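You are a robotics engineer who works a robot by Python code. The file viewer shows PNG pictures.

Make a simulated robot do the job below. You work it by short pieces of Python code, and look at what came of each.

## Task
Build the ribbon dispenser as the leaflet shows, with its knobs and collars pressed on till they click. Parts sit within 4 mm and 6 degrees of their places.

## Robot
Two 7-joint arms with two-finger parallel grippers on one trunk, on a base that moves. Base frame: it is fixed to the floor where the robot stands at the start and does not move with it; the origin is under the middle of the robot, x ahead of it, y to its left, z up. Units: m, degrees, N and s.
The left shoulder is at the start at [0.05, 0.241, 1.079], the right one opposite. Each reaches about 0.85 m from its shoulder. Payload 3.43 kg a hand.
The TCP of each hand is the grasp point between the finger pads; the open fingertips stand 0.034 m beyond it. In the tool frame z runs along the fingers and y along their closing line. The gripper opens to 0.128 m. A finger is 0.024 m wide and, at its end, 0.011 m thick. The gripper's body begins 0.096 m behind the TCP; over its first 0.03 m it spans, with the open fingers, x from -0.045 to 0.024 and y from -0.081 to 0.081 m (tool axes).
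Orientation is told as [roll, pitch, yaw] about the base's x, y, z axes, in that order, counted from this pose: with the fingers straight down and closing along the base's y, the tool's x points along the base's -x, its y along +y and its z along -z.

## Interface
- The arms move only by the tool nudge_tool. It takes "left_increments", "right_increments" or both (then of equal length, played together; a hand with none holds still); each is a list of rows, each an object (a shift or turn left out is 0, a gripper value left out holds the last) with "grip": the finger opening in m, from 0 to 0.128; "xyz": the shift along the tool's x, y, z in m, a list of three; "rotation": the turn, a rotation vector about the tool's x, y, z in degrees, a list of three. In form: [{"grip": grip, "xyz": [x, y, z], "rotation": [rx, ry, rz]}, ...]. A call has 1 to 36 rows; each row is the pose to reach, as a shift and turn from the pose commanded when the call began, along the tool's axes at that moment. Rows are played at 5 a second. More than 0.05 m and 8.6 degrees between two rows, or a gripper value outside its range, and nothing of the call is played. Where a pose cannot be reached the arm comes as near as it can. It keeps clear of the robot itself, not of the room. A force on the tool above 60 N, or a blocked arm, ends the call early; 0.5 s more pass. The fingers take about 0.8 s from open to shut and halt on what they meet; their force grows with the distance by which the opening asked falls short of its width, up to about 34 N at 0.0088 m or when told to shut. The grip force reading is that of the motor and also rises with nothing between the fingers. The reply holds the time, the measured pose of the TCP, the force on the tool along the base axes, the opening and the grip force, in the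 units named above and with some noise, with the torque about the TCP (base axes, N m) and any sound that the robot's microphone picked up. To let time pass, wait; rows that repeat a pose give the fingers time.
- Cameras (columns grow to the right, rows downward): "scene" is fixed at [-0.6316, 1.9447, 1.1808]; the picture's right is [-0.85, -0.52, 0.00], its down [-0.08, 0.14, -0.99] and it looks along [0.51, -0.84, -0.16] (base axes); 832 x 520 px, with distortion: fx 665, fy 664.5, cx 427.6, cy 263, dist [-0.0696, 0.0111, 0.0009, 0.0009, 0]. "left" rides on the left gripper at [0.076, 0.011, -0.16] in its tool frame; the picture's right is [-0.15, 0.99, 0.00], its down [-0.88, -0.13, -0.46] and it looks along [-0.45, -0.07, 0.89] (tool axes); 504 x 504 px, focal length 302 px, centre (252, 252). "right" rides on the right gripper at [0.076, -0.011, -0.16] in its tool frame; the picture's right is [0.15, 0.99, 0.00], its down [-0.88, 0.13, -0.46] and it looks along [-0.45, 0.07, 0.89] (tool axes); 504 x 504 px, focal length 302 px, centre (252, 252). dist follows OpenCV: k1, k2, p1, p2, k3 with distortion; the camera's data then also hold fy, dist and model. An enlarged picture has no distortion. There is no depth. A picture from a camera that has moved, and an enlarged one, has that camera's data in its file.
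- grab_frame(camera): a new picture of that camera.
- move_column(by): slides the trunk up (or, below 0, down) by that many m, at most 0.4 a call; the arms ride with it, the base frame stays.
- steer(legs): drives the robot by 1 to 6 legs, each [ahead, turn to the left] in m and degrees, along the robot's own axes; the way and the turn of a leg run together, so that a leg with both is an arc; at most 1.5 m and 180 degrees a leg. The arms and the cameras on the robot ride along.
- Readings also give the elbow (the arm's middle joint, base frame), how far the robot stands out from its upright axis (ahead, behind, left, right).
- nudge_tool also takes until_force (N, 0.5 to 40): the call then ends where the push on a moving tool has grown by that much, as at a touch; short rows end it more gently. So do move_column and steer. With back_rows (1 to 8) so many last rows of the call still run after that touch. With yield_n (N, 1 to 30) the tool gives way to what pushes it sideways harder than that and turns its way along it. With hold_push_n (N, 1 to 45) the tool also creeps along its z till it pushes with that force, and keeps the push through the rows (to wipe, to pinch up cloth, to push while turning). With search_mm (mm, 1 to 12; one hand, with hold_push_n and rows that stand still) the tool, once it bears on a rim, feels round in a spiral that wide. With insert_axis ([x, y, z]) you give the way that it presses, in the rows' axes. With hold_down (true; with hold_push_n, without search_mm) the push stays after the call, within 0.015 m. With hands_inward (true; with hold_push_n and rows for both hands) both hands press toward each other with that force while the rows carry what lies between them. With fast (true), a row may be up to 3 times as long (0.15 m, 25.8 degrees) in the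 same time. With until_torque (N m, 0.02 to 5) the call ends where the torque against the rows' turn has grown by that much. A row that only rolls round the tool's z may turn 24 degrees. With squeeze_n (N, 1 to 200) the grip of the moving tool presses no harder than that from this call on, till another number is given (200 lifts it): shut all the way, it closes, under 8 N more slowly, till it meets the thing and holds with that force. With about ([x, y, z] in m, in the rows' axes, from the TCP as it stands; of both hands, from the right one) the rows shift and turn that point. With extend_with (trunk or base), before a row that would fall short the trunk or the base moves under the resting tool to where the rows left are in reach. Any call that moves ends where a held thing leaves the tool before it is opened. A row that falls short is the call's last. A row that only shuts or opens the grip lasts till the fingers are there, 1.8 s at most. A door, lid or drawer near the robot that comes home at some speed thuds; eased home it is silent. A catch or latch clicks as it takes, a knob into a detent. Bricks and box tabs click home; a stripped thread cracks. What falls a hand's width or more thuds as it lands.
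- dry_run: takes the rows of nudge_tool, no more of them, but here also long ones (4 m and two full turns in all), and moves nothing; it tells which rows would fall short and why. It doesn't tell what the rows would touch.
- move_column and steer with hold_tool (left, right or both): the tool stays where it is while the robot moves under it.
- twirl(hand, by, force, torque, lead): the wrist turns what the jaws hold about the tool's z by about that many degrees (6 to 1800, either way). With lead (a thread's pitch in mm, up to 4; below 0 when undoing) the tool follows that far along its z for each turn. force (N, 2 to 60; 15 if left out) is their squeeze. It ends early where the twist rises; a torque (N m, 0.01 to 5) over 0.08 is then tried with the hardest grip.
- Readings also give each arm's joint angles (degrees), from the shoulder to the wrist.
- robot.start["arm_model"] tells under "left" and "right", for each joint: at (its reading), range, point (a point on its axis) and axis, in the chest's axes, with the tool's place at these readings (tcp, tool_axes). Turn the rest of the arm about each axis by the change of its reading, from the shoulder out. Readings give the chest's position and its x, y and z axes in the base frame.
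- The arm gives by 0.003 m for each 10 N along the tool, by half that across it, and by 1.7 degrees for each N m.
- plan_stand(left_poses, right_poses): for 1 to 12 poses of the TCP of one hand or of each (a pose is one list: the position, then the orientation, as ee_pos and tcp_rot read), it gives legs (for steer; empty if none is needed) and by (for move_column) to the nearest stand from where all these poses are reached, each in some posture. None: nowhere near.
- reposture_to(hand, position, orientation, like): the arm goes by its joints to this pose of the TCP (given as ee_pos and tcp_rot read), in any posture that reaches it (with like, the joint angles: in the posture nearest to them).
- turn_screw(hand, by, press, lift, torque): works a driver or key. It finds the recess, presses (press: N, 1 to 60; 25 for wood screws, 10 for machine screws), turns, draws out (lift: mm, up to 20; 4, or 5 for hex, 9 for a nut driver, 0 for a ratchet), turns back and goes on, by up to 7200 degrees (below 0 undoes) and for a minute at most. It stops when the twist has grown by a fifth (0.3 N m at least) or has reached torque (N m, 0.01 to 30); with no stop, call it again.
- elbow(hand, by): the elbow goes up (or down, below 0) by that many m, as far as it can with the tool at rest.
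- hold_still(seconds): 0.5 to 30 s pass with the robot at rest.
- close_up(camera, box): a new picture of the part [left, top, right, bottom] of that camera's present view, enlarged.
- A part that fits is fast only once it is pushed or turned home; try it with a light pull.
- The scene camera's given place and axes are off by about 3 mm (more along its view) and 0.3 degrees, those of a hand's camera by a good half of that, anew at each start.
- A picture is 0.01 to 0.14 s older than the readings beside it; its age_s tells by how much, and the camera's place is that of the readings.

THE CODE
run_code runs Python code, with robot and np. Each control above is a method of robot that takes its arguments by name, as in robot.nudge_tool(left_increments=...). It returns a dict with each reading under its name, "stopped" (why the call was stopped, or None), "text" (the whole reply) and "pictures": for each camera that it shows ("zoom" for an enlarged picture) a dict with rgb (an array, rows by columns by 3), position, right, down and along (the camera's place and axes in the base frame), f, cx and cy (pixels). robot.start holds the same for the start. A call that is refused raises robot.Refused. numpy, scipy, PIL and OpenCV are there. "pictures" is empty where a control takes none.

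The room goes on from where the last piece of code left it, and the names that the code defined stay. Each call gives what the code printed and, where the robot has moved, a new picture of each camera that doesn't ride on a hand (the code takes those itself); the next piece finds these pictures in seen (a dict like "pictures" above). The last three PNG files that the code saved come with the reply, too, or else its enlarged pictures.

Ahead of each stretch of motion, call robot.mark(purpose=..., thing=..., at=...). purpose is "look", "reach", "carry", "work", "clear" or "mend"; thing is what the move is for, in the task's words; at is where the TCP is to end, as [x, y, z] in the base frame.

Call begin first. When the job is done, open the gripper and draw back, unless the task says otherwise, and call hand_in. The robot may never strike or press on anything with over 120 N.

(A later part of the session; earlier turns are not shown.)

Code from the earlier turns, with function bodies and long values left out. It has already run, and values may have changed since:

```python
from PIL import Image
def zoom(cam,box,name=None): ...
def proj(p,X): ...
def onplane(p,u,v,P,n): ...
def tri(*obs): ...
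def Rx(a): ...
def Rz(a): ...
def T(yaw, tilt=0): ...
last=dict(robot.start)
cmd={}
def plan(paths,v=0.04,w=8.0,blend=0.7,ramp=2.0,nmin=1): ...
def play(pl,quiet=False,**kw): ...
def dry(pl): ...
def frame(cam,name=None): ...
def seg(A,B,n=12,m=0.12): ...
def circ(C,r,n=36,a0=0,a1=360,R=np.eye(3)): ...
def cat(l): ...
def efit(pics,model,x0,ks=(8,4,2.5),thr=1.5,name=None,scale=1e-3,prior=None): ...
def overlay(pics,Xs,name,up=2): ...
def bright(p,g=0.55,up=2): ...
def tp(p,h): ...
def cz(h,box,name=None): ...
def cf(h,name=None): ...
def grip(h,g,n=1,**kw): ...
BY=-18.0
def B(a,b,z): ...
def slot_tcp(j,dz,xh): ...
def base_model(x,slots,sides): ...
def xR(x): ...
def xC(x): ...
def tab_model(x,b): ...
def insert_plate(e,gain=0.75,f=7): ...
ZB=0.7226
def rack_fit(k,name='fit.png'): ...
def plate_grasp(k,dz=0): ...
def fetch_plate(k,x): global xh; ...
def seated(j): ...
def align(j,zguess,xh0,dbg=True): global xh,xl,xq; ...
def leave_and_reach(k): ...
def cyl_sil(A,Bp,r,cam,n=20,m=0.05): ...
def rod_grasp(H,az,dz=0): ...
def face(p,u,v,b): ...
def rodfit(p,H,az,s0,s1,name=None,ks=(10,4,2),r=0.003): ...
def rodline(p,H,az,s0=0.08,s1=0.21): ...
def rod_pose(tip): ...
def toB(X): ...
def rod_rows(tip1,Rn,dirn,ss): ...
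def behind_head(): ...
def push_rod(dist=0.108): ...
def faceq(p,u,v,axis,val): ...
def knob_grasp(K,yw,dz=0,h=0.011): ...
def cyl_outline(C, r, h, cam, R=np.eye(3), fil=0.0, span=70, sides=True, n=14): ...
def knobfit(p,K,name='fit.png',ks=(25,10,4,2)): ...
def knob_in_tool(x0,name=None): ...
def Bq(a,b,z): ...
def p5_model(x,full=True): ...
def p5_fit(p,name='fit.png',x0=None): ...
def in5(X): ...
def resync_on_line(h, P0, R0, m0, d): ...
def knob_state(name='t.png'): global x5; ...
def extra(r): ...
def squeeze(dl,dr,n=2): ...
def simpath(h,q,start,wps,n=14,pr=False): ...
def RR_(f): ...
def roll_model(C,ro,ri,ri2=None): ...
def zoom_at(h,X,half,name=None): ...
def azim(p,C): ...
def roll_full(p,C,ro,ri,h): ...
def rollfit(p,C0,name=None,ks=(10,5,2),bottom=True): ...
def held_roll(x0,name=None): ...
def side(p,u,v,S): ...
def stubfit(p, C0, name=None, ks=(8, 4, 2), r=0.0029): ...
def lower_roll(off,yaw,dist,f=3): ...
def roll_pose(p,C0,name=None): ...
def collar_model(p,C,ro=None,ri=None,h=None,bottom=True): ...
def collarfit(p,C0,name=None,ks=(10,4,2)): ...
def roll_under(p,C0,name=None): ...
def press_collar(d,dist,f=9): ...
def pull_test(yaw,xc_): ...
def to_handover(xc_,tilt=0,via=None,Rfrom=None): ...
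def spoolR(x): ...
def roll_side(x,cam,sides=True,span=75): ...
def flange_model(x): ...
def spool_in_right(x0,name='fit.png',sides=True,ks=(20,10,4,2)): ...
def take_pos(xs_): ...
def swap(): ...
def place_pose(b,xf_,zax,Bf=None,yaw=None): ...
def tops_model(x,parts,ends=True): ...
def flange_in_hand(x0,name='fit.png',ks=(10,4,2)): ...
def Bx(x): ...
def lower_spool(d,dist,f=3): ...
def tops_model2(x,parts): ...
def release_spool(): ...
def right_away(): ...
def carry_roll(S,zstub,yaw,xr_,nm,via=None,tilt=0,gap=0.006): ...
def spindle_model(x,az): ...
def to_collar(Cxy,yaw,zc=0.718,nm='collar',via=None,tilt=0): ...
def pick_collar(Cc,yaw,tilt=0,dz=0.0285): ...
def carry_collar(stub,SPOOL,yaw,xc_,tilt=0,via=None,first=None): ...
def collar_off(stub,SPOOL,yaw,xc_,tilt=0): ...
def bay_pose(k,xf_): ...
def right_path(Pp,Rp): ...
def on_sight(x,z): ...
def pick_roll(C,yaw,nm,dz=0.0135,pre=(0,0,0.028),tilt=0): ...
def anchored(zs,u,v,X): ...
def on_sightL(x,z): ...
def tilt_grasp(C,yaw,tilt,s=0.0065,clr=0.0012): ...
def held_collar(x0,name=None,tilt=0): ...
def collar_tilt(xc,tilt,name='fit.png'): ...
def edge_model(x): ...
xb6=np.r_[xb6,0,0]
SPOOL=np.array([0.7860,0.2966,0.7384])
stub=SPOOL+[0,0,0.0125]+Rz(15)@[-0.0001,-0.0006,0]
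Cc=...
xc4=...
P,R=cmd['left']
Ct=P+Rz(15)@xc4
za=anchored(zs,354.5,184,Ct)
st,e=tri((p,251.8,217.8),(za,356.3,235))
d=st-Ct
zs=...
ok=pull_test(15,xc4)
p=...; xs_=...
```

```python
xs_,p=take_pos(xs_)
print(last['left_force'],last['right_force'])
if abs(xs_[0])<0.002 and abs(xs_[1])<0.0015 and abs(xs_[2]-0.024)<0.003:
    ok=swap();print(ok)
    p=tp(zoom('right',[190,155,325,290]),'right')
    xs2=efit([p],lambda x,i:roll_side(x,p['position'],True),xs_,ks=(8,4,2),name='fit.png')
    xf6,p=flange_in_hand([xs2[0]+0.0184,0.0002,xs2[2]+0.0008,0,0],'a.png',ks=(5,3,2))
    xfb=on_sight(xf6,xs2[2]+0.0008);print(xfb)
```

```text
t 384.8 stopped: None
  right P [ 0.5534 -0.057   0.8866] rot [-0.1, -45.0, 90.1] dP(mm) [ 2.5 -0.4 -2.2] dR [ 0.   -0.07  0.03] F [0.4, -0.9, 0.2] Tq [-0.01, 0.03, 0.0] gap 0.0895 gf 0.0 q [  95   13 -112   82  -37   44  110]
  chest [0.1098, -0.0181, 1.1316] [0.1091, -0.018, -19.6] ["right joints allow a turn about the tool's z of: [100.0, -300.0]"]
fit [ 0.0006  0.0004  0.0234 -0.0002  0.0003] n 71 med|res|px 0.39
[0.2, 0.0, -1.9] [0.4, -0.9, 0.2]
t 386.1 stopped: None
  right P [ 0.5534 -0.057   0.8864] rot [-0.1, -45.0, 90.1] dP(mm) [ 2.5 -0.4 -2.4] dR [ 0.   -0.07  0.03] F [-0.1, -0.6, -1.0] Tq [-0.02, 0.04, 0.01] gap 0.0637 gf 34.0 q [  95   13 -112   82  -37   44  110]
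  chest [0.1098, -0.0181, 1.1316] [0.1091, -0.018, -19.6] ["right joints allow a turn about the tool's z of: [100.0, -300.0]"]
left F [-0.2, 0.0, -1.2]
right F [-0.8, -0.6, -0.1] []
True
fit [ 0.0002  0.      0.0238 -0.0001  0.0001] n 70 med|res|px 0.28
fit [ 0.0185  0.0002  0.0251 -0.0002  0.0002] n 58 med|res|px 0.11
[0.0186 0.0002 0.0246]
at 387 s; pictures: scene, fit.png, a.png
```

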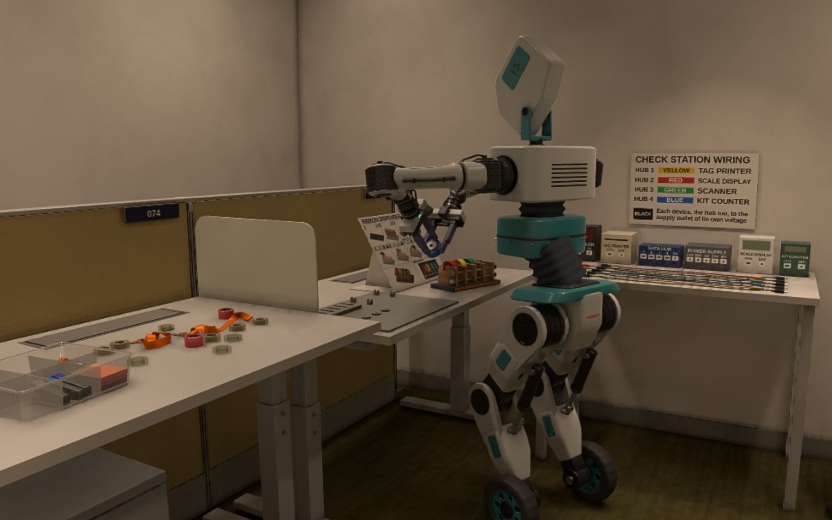

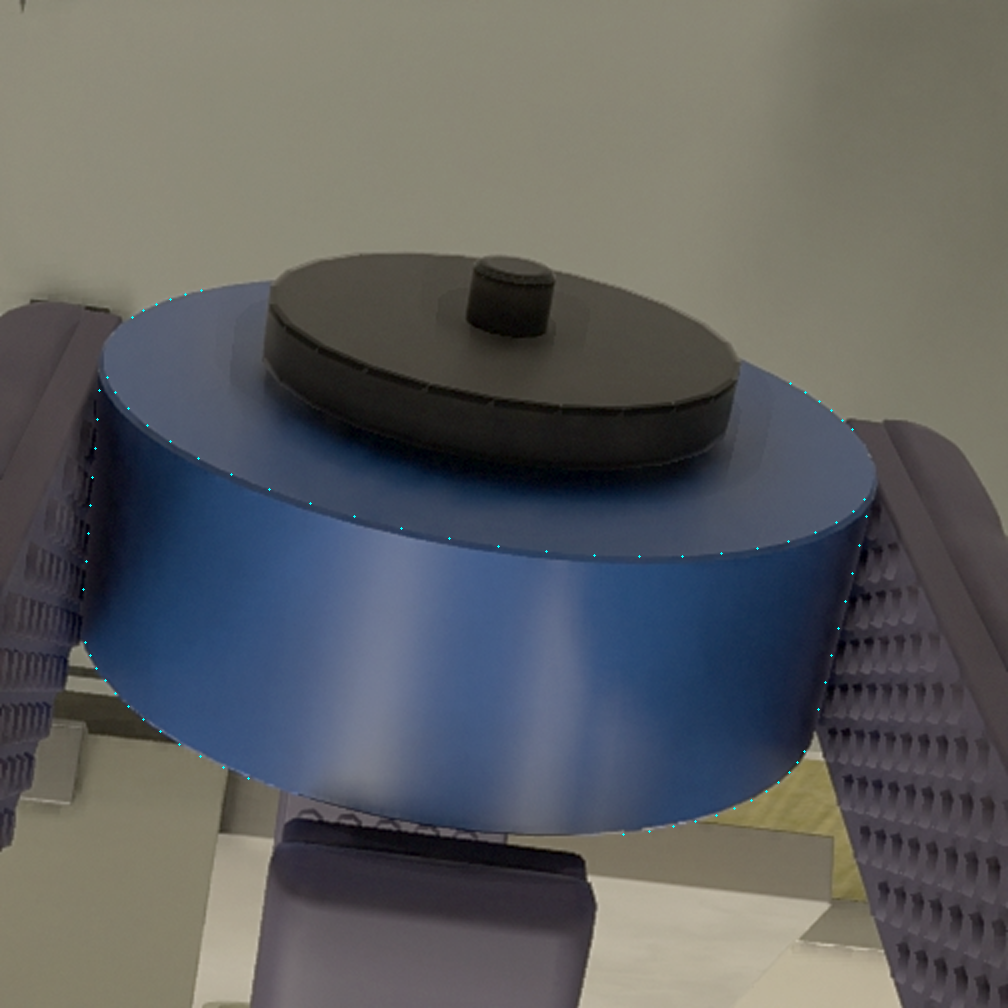

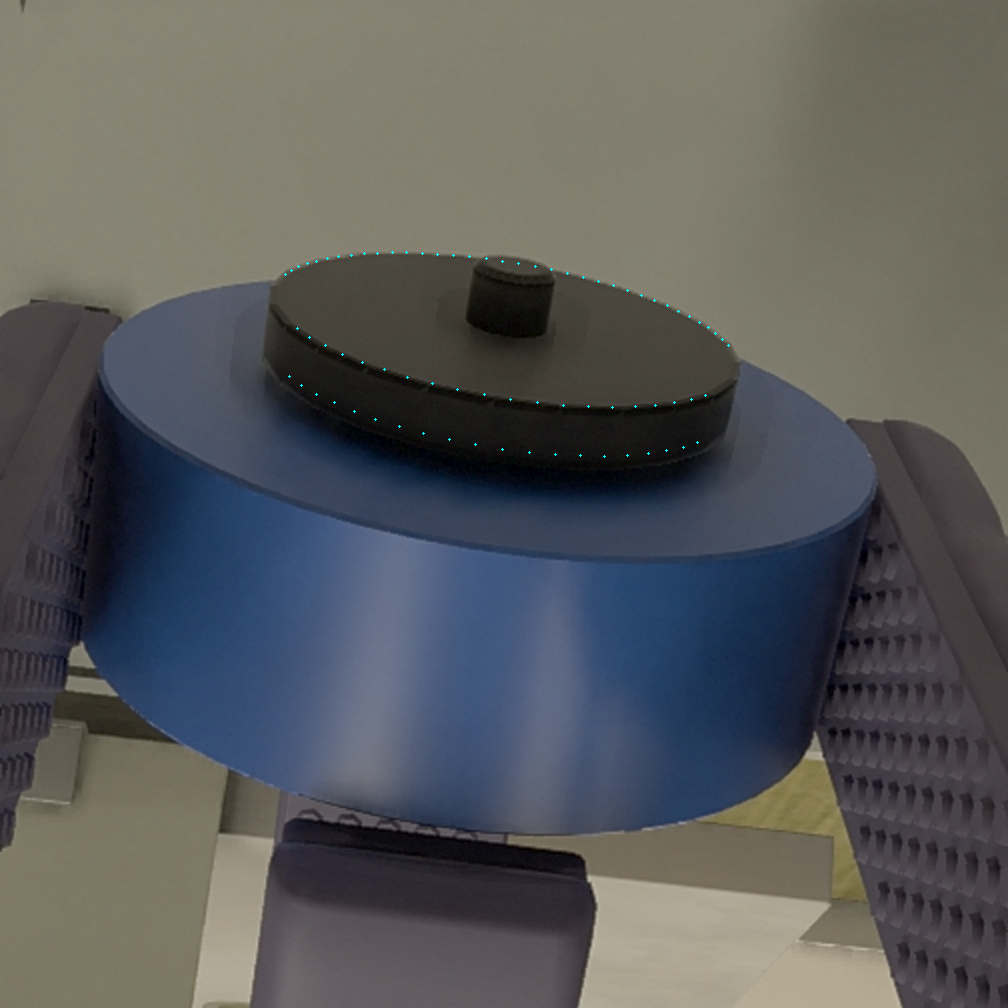

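```python
Pp,Rp=bay_pose(3,xfb)
PL,RLc=cmd['left']
wl=[(PL-0.045*RLc[:,2],RLc,None,0.012),([0.54,0.20,0.94],Rx(-10)@T(0),0.09)]
pl=plan({'right':right_path(Pp,Rp),'left':wl},v=0.035,w=7.5,ramp=2.5)
# the left hand needs only the first part of the time
short=plan({'left':wl},v=0.03,w=6)['left'];n=len(pl['right']);pl['left']=(short+[short[-1]]*n)[:n]
r=dry(pl)
if 'every row is in reach' in r['text']:
    robot.mark(purpose='carry',thing='blue spool',at=[float(v) for v in Pp-[0,0,0.0425]])
    r=play(pl)
    xf6,p=flange_in_hand(xf6,'a.png',ks=(5,3,2))
    pz=cz('right',[170,130,340,310])
    xb7=efit([pz],lambda x,i:tops_model(np.r_[x,0,0],[(3,-0.0498)],False),xb6[:4],ks=(14,8,4,2),name='fit.png');xb7=np.r_[xb7,0,0]
    xfb=on_sight(xf6,0.0244);print(xfb)
    P,R=cmd['right'];print('flange in base',xR(xb7).T@(P+R@xfb-xC(xb7))*1000)
    zs=zoom('scene',[458,242,498,277],'s.png')
```

```text
30 rows; every row is in reach
t 393.1 stopped: None
  right P [ 0.5165 -0.3109  0.8418] rot [-0.1, 0.0, -107.5] dP(mm) [ 2.5 -0.6 -2.1] dR [0.03 0.1  0.02] F [0.5, 0.3, -0.9] Tq [-0.03, 0.02, -0.02] gap 0.0635 gf 33.4 q [  99   29 -112   93  -83   72  -31]
  left P [0.5396 0.1998 0.9401] rot [-10.1, -0.1, 0.0] dP(mm) [-0.4 -0.2  0.1] dR [-0.1 -0.1 -0. ] F [0.4, 0.2, -0.1] Tq [0.0, 0.0, 0.0] gap 0.0896 gf 0.0 q [  95   91  -86  127  -79   88 -124]
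  chest [0.1088, -0.0194, 1.1309] [0.1091, -0.018, -19.6] ["left joints allow a turn about the tool's z of: [40.0, -290.0]", "right joints allow a turn about the tool's z of: [210.0, -140.0]"]
fit [0.0194 0.0001 0.0216 0.0002 0.001 ] n 76 med|res|px 0.32
fit [ 0.5232 -0.2379 -0.0178  0.7207] n 36 med|res|px 0.15
[0.0186 0.0003 0.0244]
flange in base [ 13.4937 -53.1963  98.8142]
at 393 s; pictures: scene, a.png, fit.png, s.png
```

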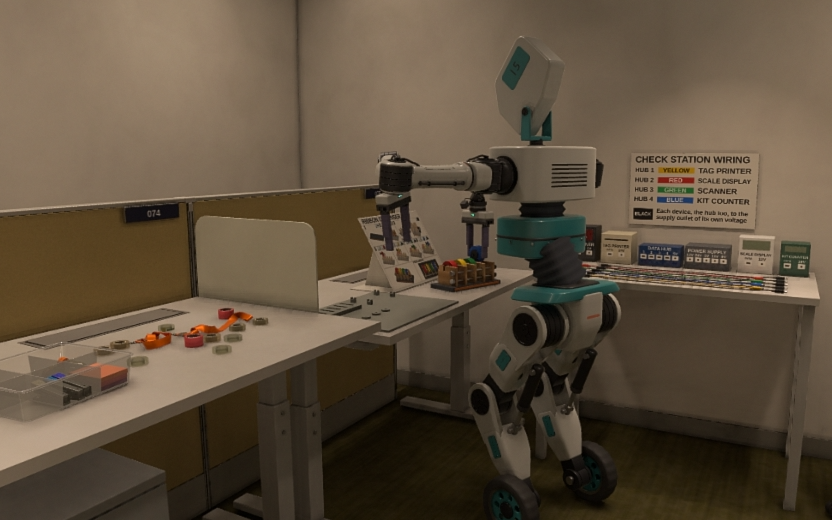

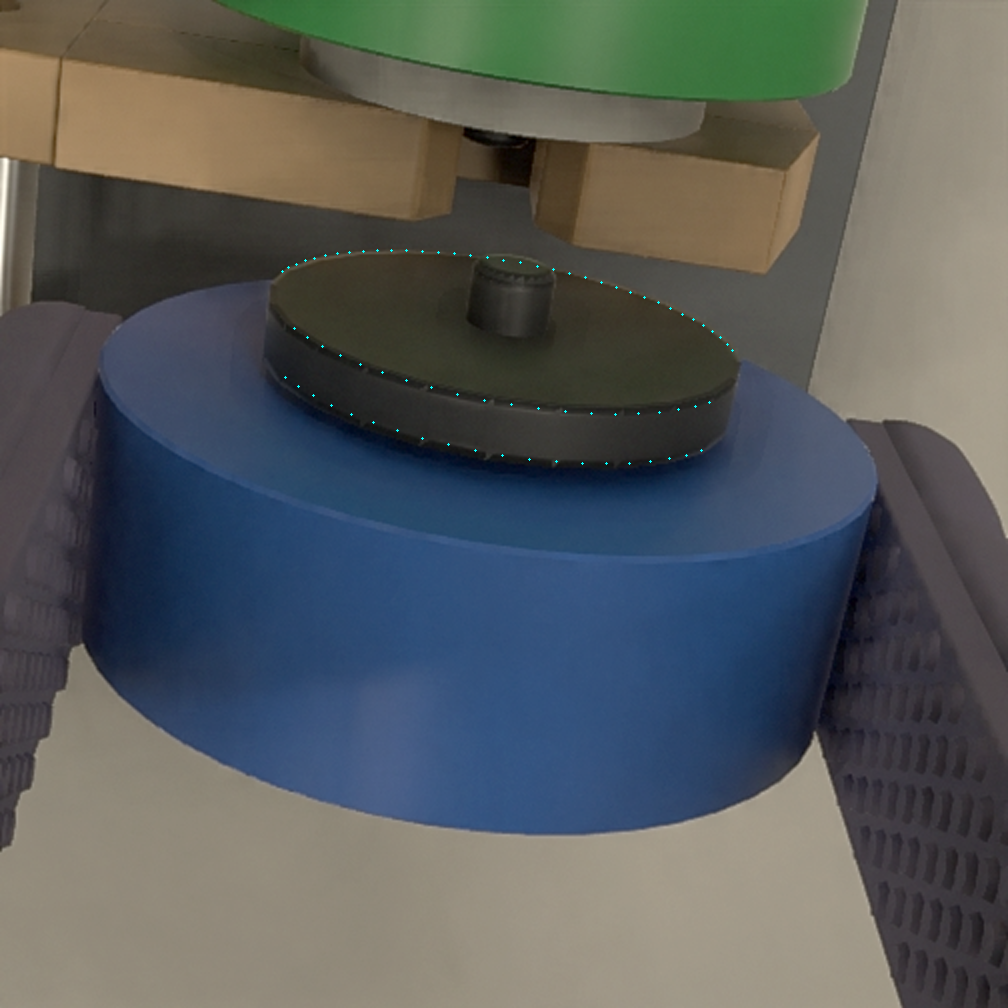

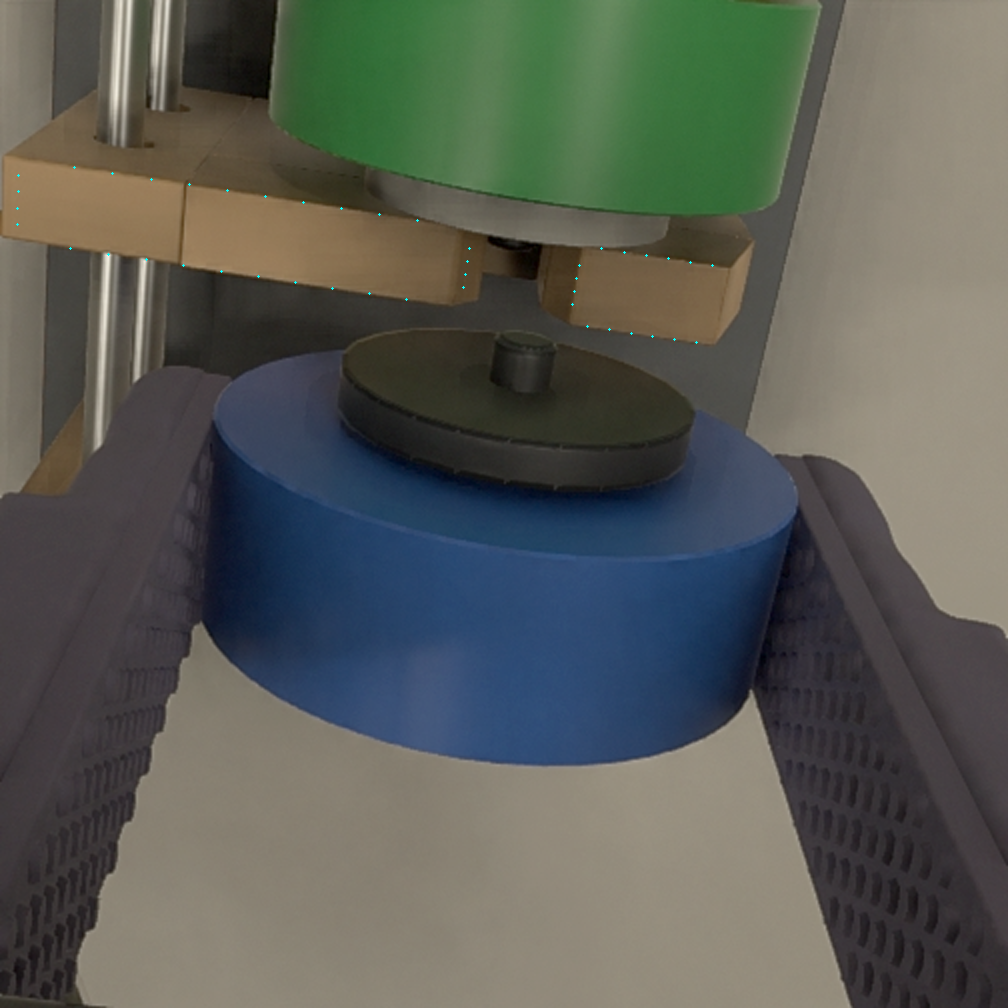

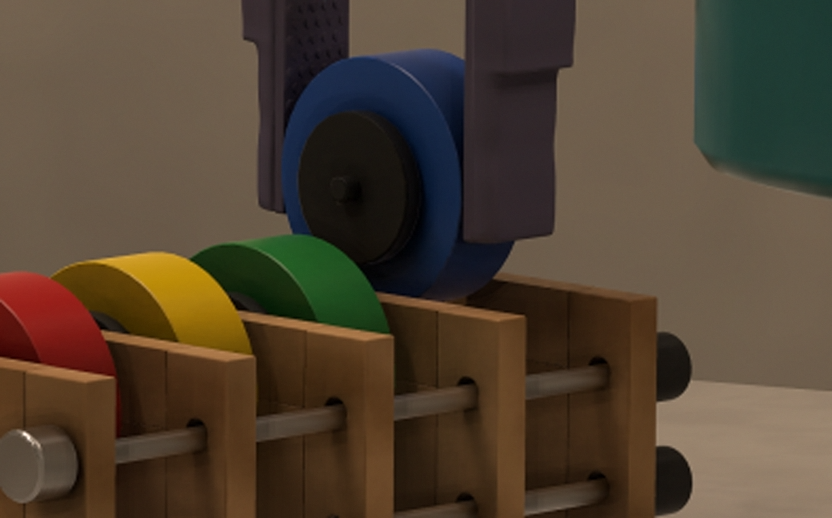

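```python
def m7(x):
    x=np.r_[x,0,0];f=Bx(x)
    return cat([tops_model(x,[(3,-0.0498)],False),seg(f(-0.0281,-0.053,0.07),f(-0.0281,-0.043,0.07),4,0.2)])
x0=np.array([0.5222,-0.2370,-0.0178,0.7236])
xb7=efit([pz],lambda x,i:tops_model(np.r_[x,0,0],[(3,-0.0498)],False),x0,ks=(5,3,2),name='fit.png',prior=lambda x:np.array([(x[3]-0.7236)*1000]));xb7=np.r_[xb7,0,0]
P,R=cmd['right'];print('flange in base',xR(xb7).T@(P+R@xfb-xC(xb7))*1000)
```

```text
fit [ 0.5223 -0.237  -0.0177  0.7231] n 38 med|res|px 0.18
flange in base [ 14.6095 -53.7981  96.3566]
at 393 s; pictures: fit.png
```

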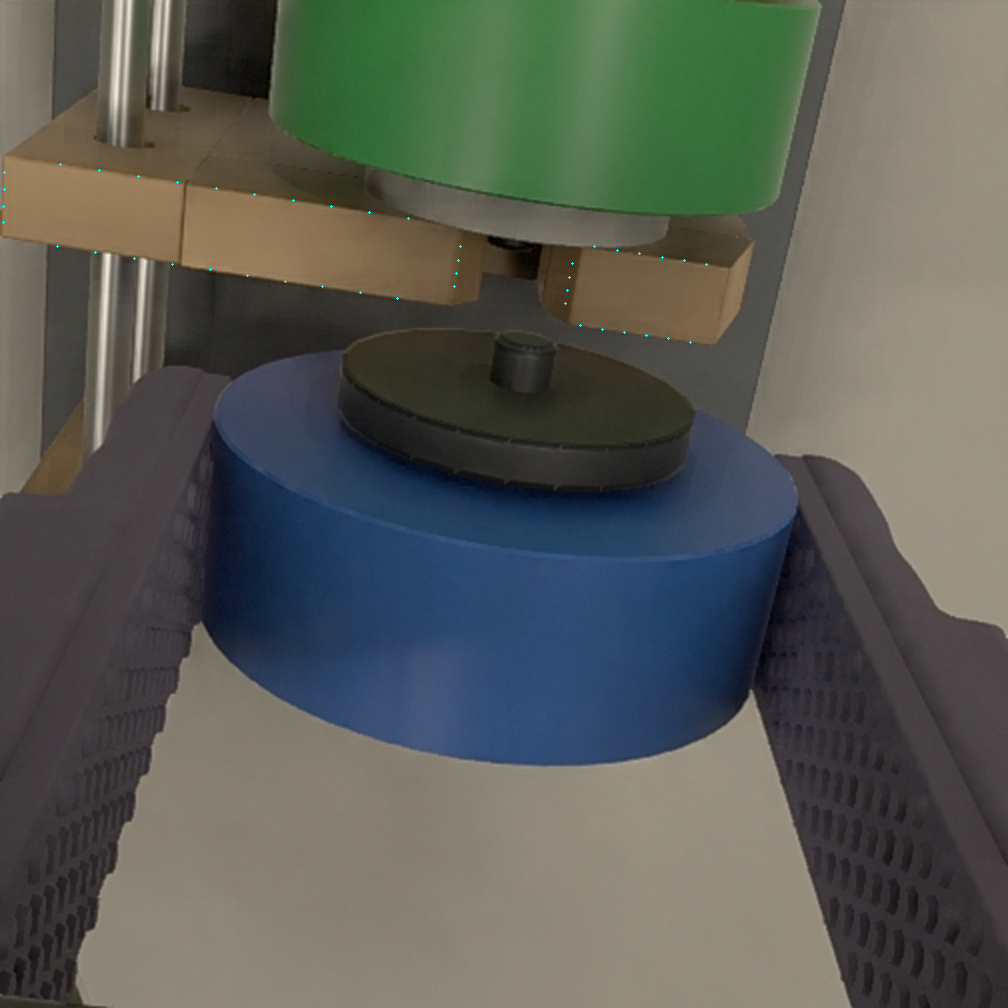

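```python
r=lower_spool(Rz(-17.5)@[-0.0011,0.0,0],0.0423)
pz=cz('right',[190,150,330,290]);Image.fromarray(bright(pz,0.5,2)).save('z.png')
zs=zoom('scene',[448,252,498,292],'s.png')
```

```text
t 396.3 stopped: None
  right P [ 0.5155 -0.3104  0.7981] rot [-0.1, 0.0, -107.5] dP(mm) [ 2.6 -0.4 -2.3] dR [0.03 0.1  0.02] F [-0.4, 0.5, -0.3] Tq [-0.02, 0.01, -0.01] gap 0.0635 gf 34.1 q [  94   28 -114   91  -86   68  -31]
  chest [0.1087, -0.0194, 1.1309] [0.1091, -0.018, -19.6] ["right joints allow a turn about the tool's z of: [200.0, -140.0]"]
sank 43.69999999999996 []
at 396 s; pictures: scene, z.png, s.png
```

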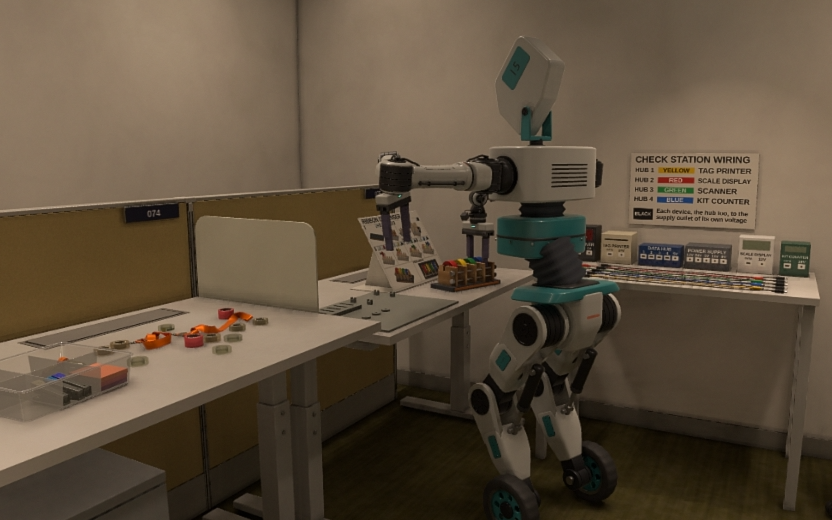

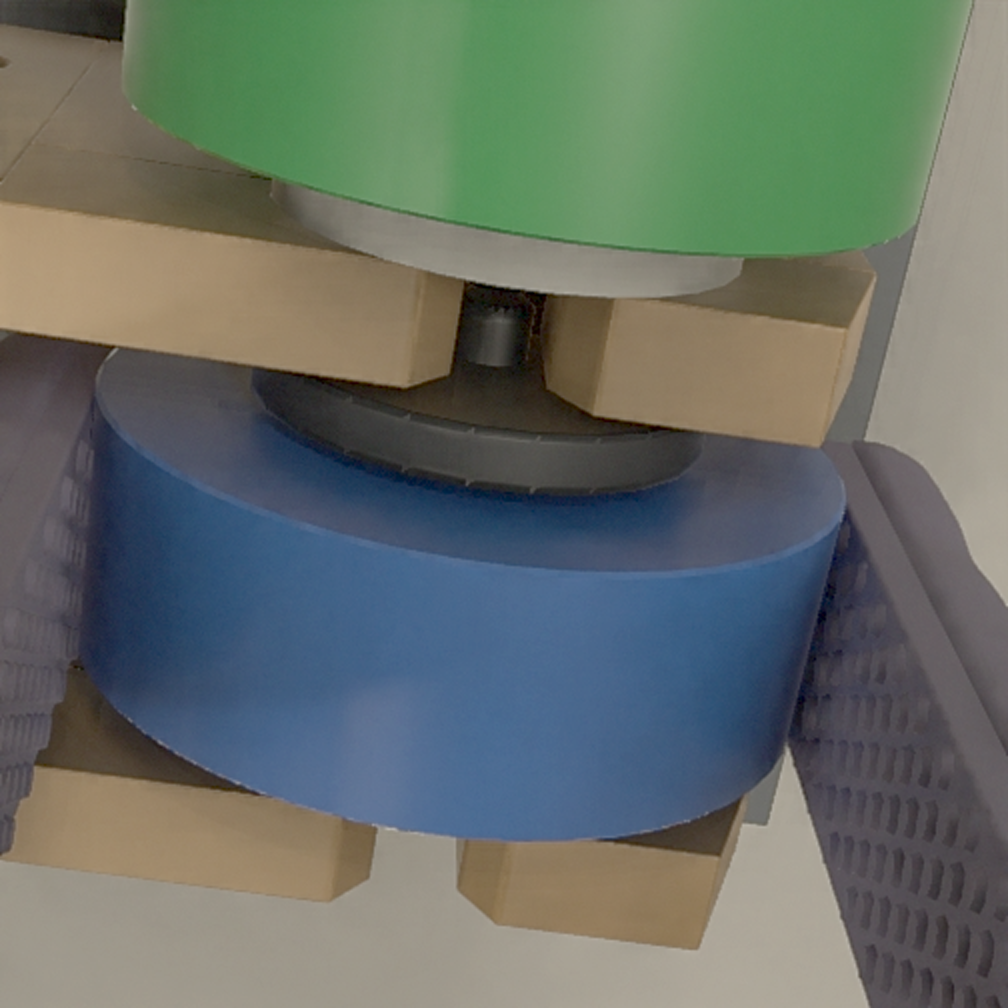

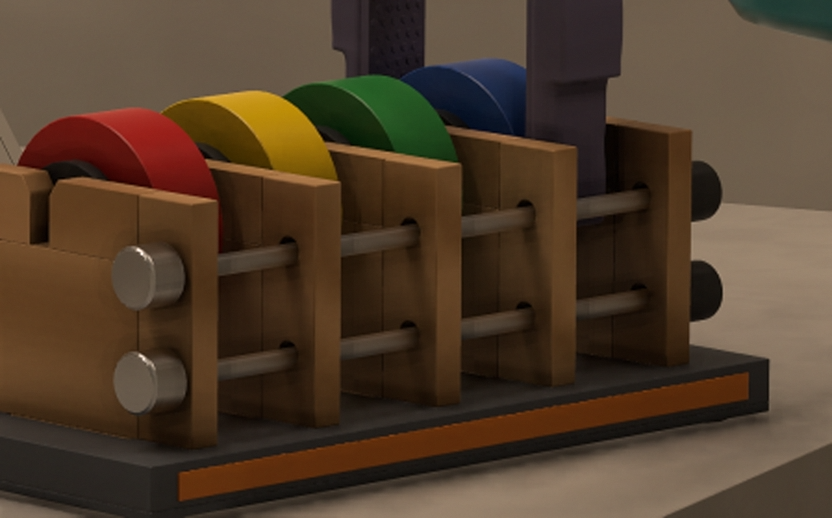

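```python
P,R=cmd['right'];d=Rz(-17.5)@[0.001,0,0];Pe=P+[-0.02,-0.01,0.17]
robot.mark(purpose='clear',thing='blue spool',at=[float(v) for v in Pe])
r=grip('right',0.0705,quiet=True);print('F',r['right_force'],r['right_finger_gap'],extra(r))
pl=plan({'right':[(P+d+[0,0,0.004],R,None,0.004),(P+d+[0,0,0.03],R,None,0.012),(P+d+[0,0,0.07],R,None,0.02),(Pe,R,0.11)]},v=0.03,blend=0.5)
r=dry(pl)
if 'every row is in reach' in r['text']: r=play(pl)
zs=zoom('scene',[432,253,502,297],'s.png')
pf=cf('right','r.png')
pt=zoom_at('right',Bx(xb6)(0.0,0.0,0.05),115);Image.fromarray(bright(pt,0.6,2)).save('z.png')
```

```text
F [0.3, -0.1, -0.3] 0.0706 []
11 rows; every row is in reach
t 399.8 stopped: None
  right P [ 0.4937 -0.3217  0.9678] rot [0.0, 0.1, -107.5] dP(mm) [ 0.8 -1.7 -2.6] dR [ 0.1  -0.03  0.02] F [0.3, -0.9, 0.4] Tq [-0.01, 0.03, 0.0] gap 0.1099 gf 0.0 q [ 112   35 -105   98  -73   85  -32]
  chest [0.1084, -0.0188, 1.1308] [0.1091, -0.018, -19.6] ["right joints allow a turn about the tool's z of: [220.0, -140.0]"]
at 400 s; pictures: scene, s.png, r.png, z.png
```

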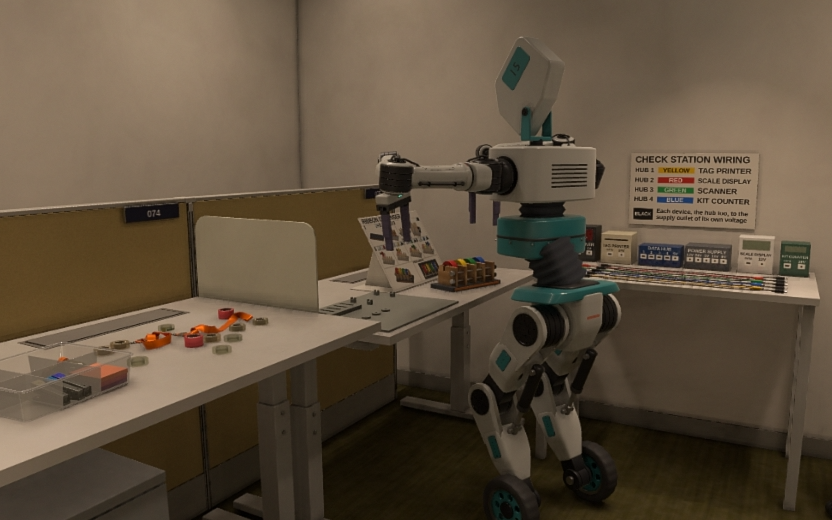

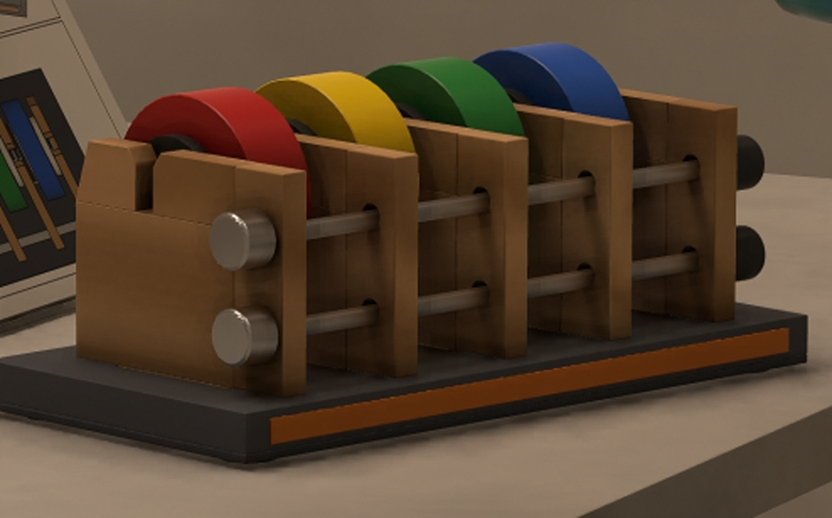

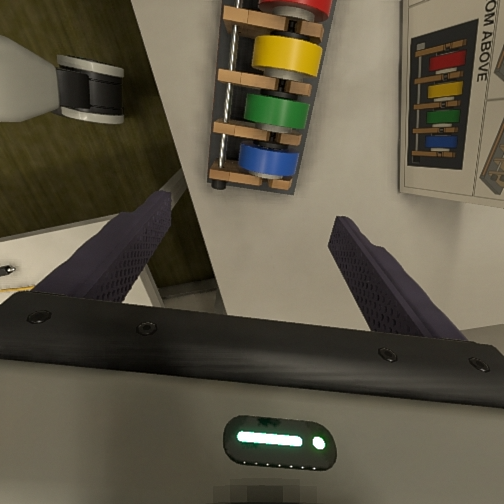

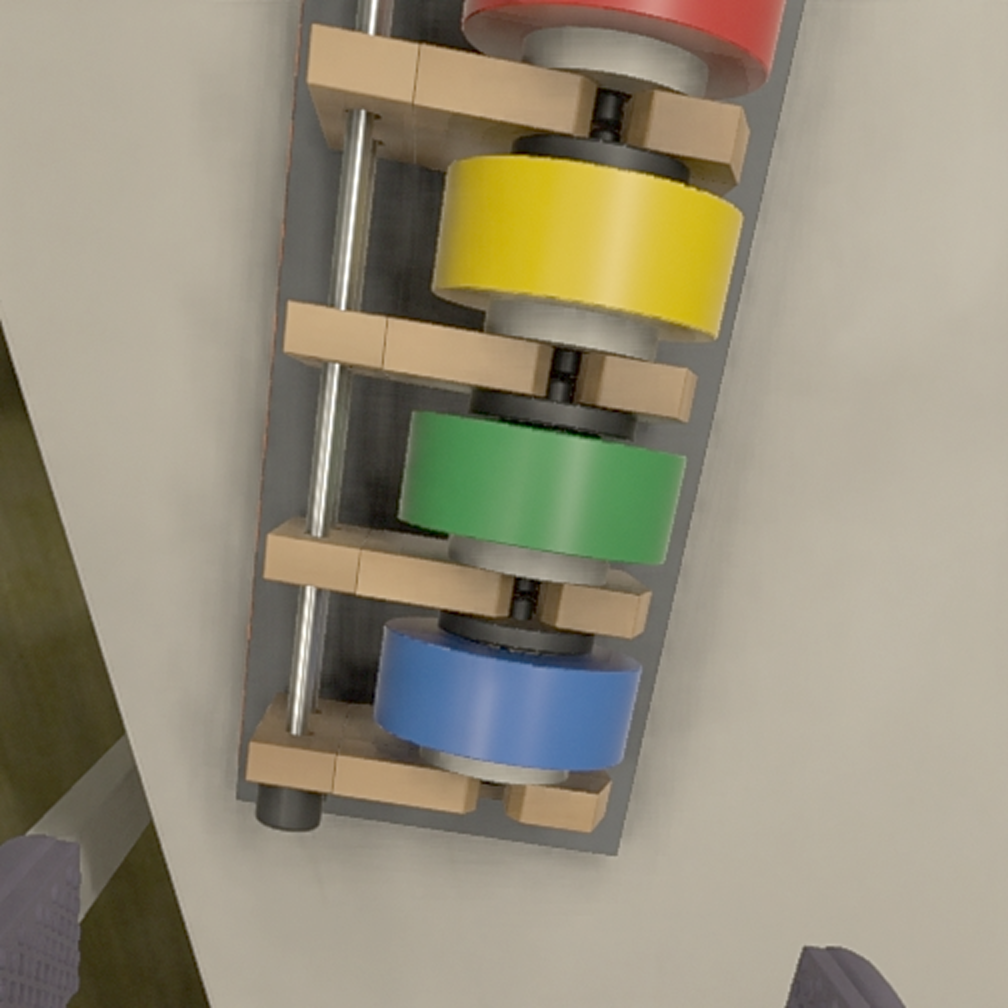

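```python
pl_=zoom('right',[385,20,504,180]);Image.fromarray(bright(pl_,0.7,2)).save('a.png')
# base frame in this picture, from the plate tops, then each roll in that frame
xb8=efit([pt],lambda x,i:tops_model(np.r_[x,0,0],[(1,-0.0498),(2,-0.0498),(3,-0.0498),(4,-0.0498)],False),xb6[:4],ks=(10,5,3,2));xb8=np.r_[xb8,0,0]
f=Bx(xb8);Rb=xR(xb8);E_=[]
for k,nm in ((1,'yellow'),(2,'green'),(3,'blue')):
    def m(x,i):
        Rr=Rb@Rz(x[3]*1000)@np.array([[0,1,0],[0,0,1],[1,0,0]],float);C=f(*x[:3]);ax=Rr[:,2]
        return cat([circ(C+ax*0.0117,0.0328,20,-65,65,Rr),circ(C-ax*0.0117,0.0328,20,-65,65,Rr),cyl_sil(C-ax*0.012,C+ax*0.012,0.033,pt['position'],8,0.12)])
    x=efit([pt],m,[0.0132,0.072-0.048*k-0.001,0.053,0],ks=(8,4,2));E_.append(m(x,0)[0])
    print(nm,'off bay centre (mm): a',round(x[0]*1000-13.2,1),'b',round((x[1]-0.072+0.048*k)*1000,1),'axis height',round(x[2]*1000,1),'yaw',round(x[3]*1000,1))
overlay([pt],[np.vstack(E_+[tops_model(xb8,[(1,-0.0498),(2,-0.0498),(3,-0.0498),(4,-0.0498)],False)[0]])],'fit.png')
zs=zoom('scene',[432,253,502,297])
print([np.round(proj(zs,B(0.0132,0.072-0.048*k,ZB+0.086)),1) for k in range(4)])
z2=zoom('scene',[440,262,470,292]);z3=zoom('scene',[478,256,502,286])
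Image.fromarray(np.hstack([bright(z2,0.6,1)[:,100:-100],bright(z3,0.6,1)[:,100:-100]])).save('s.png')
```

```text
fit [ 0.5224 -0.2359 -0.0178  0.7238] n 176 med|res|px 0.32
fit [0.0136 0.024  0.0554 0.    ] n 56 med|res|px 0.09
yellow off bay centre (mm): a 0.4 b 0.0 axis height 55.4 yaw 0.0
fit [ 0.013  -0.0239  0.0758 -0.    ] n 52 med|res|px 0.12
green off bay centre (mm): a -0.2 b 0.1 axis height 75.8 yaw -0.0
fit [ 0.0127 -0.0713  0.0565  0.0001] n 56 med|res|px 0.08
blue off bay centre (mm): a -0.5 b 0.7 axis height 56.5 yaw 0.1
[array([218.4,  59.8]), array([329.4,  45. ]), array([437.8,  30.5]), array([543.5,  16.3])]
at 400 s; pictures: a.png, fit.png, s.png
```

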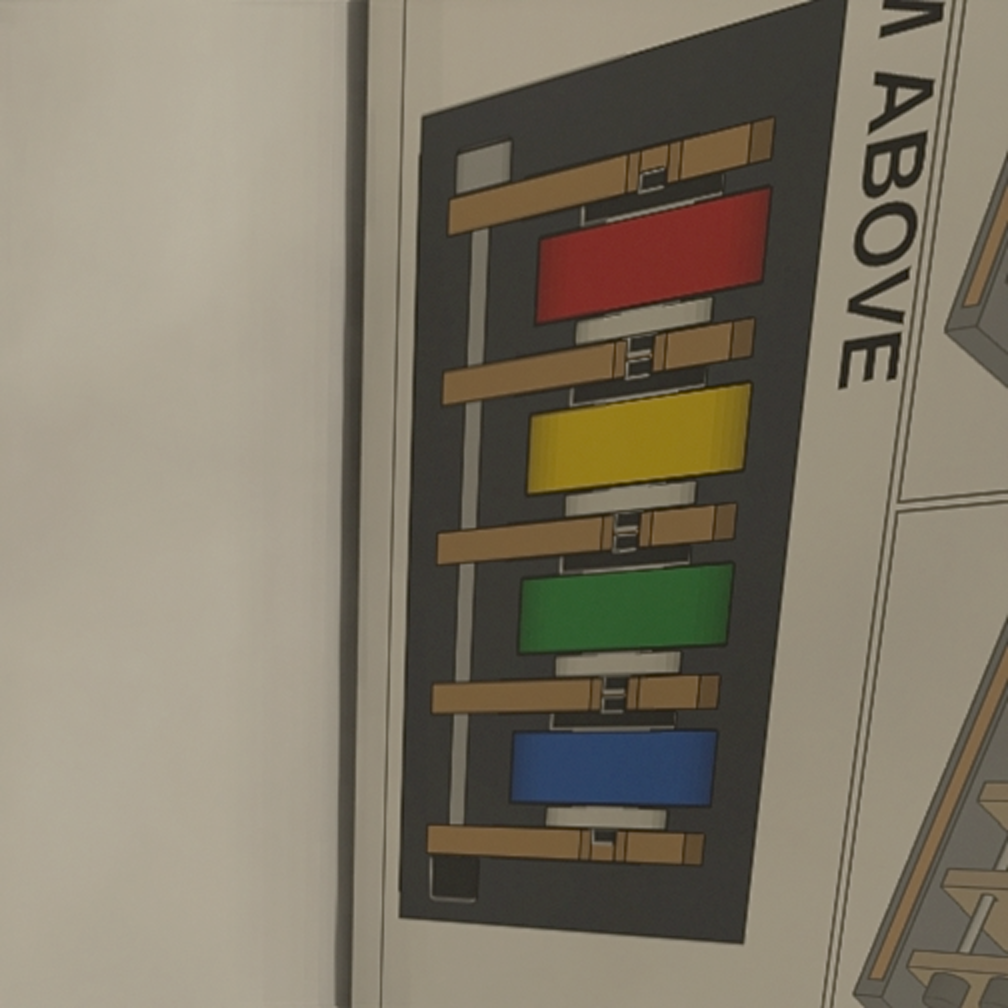

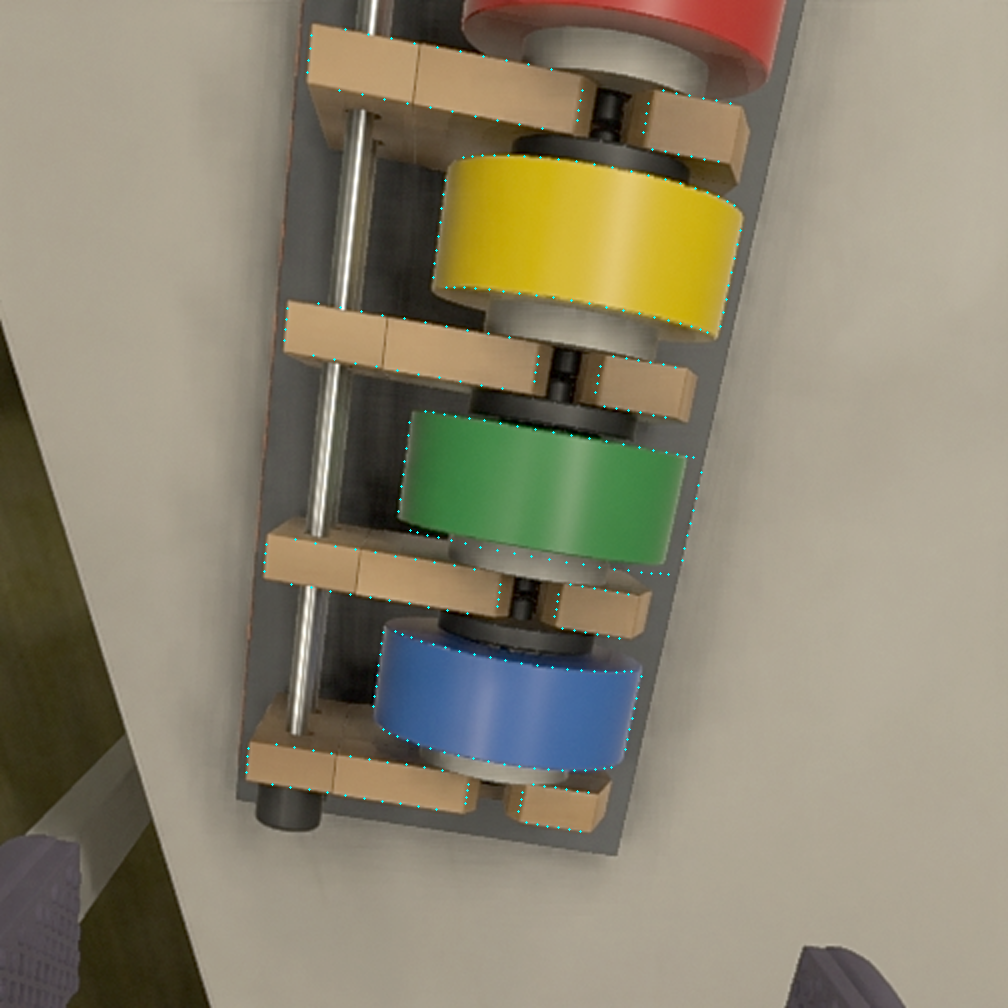

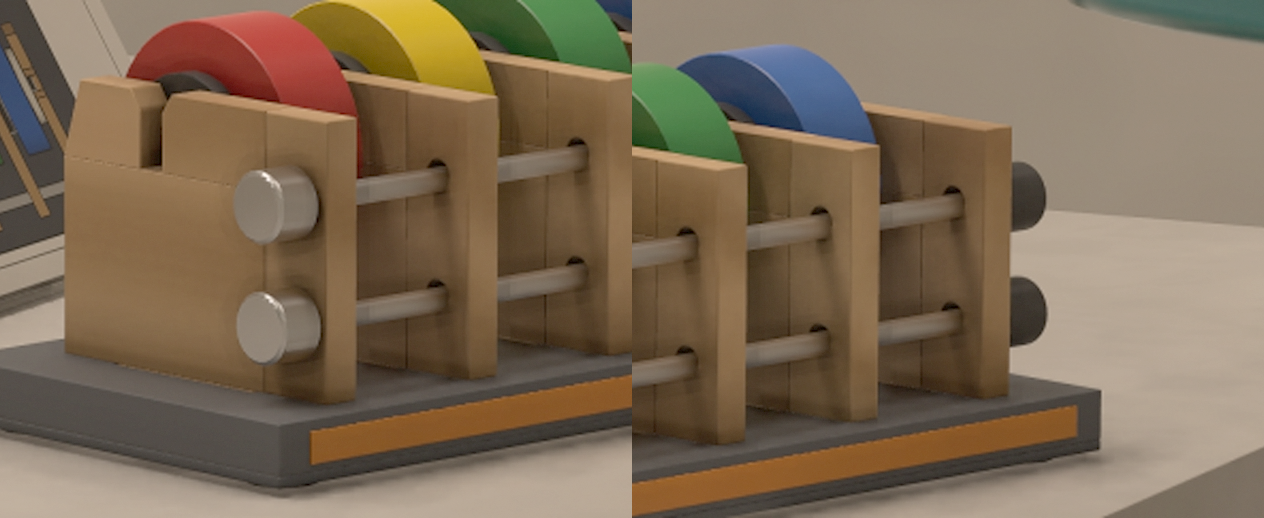

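```python
x=efit([pt],m,[0.0132,-0.0236,0.055,0],ks=(3,2),name='fit.png');print('green',np.round([x[0]*1000-13.2,x[1]*1000+24,x[2]*1000,x[3]*1000],1))
# rod heads: anchor the scene picture at plate 1's front left top corner
za=anchored(z2,334+100-2,120,B(-0.0498,0.101,ZB+0.07))
for v,z in ((206,0.05),(327,0.02)):
    X=onplane(za,258+100,v,B(-0.039,0,ZB),np.r_[Rz(BY)[:2,0],0]);print('head outer face',np.round(toB(X),1))
overlay([za],[np.vstack([circ(B(-0.039,b,ZB+0.05),0.007,24,R=Rz(BY)@Rx(90))[0] for b in (0.101,0.111)]+[seg(B(-0.0498,0.101,ZB),B(-0.0498,0.101,ZB+0.07),20,0)[0]])],'a.png',up=1)
```

```text
fit [ 0.0127 -0.0237  0.0561  0.0001] n 56 med|res|px 0.11
green [-0.5  0.3 56.1  0.1]
head outer face [-39.  115.2  49.1]
head outer face [-39.  115.   19.2]
at 400 s; pictures: fit.png, a.png
```

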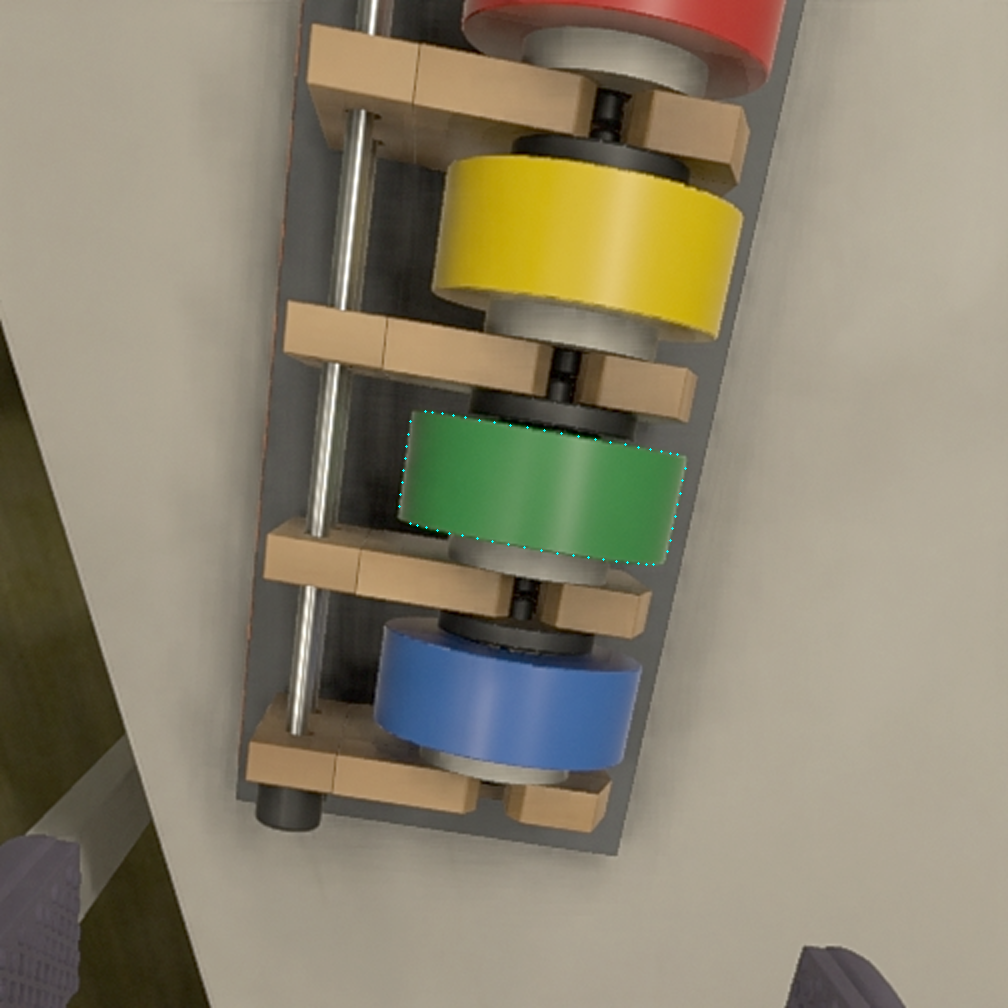

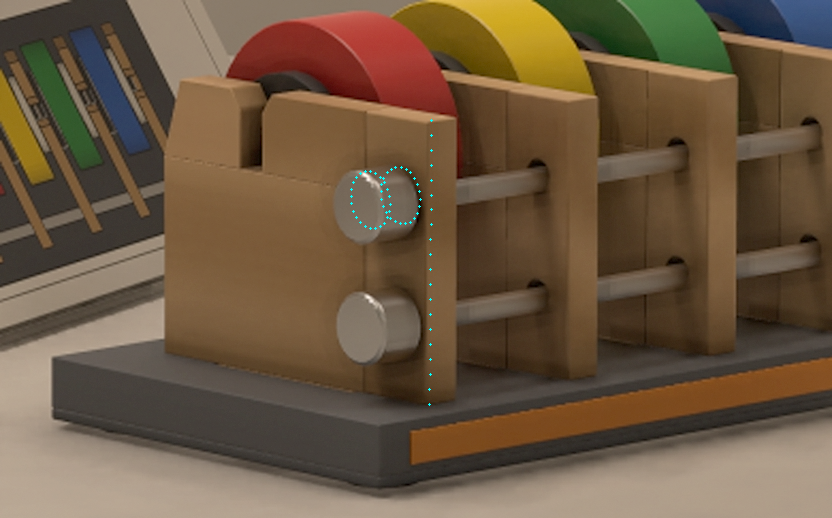

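Request:
hand_in()

```text
Handed in.
```

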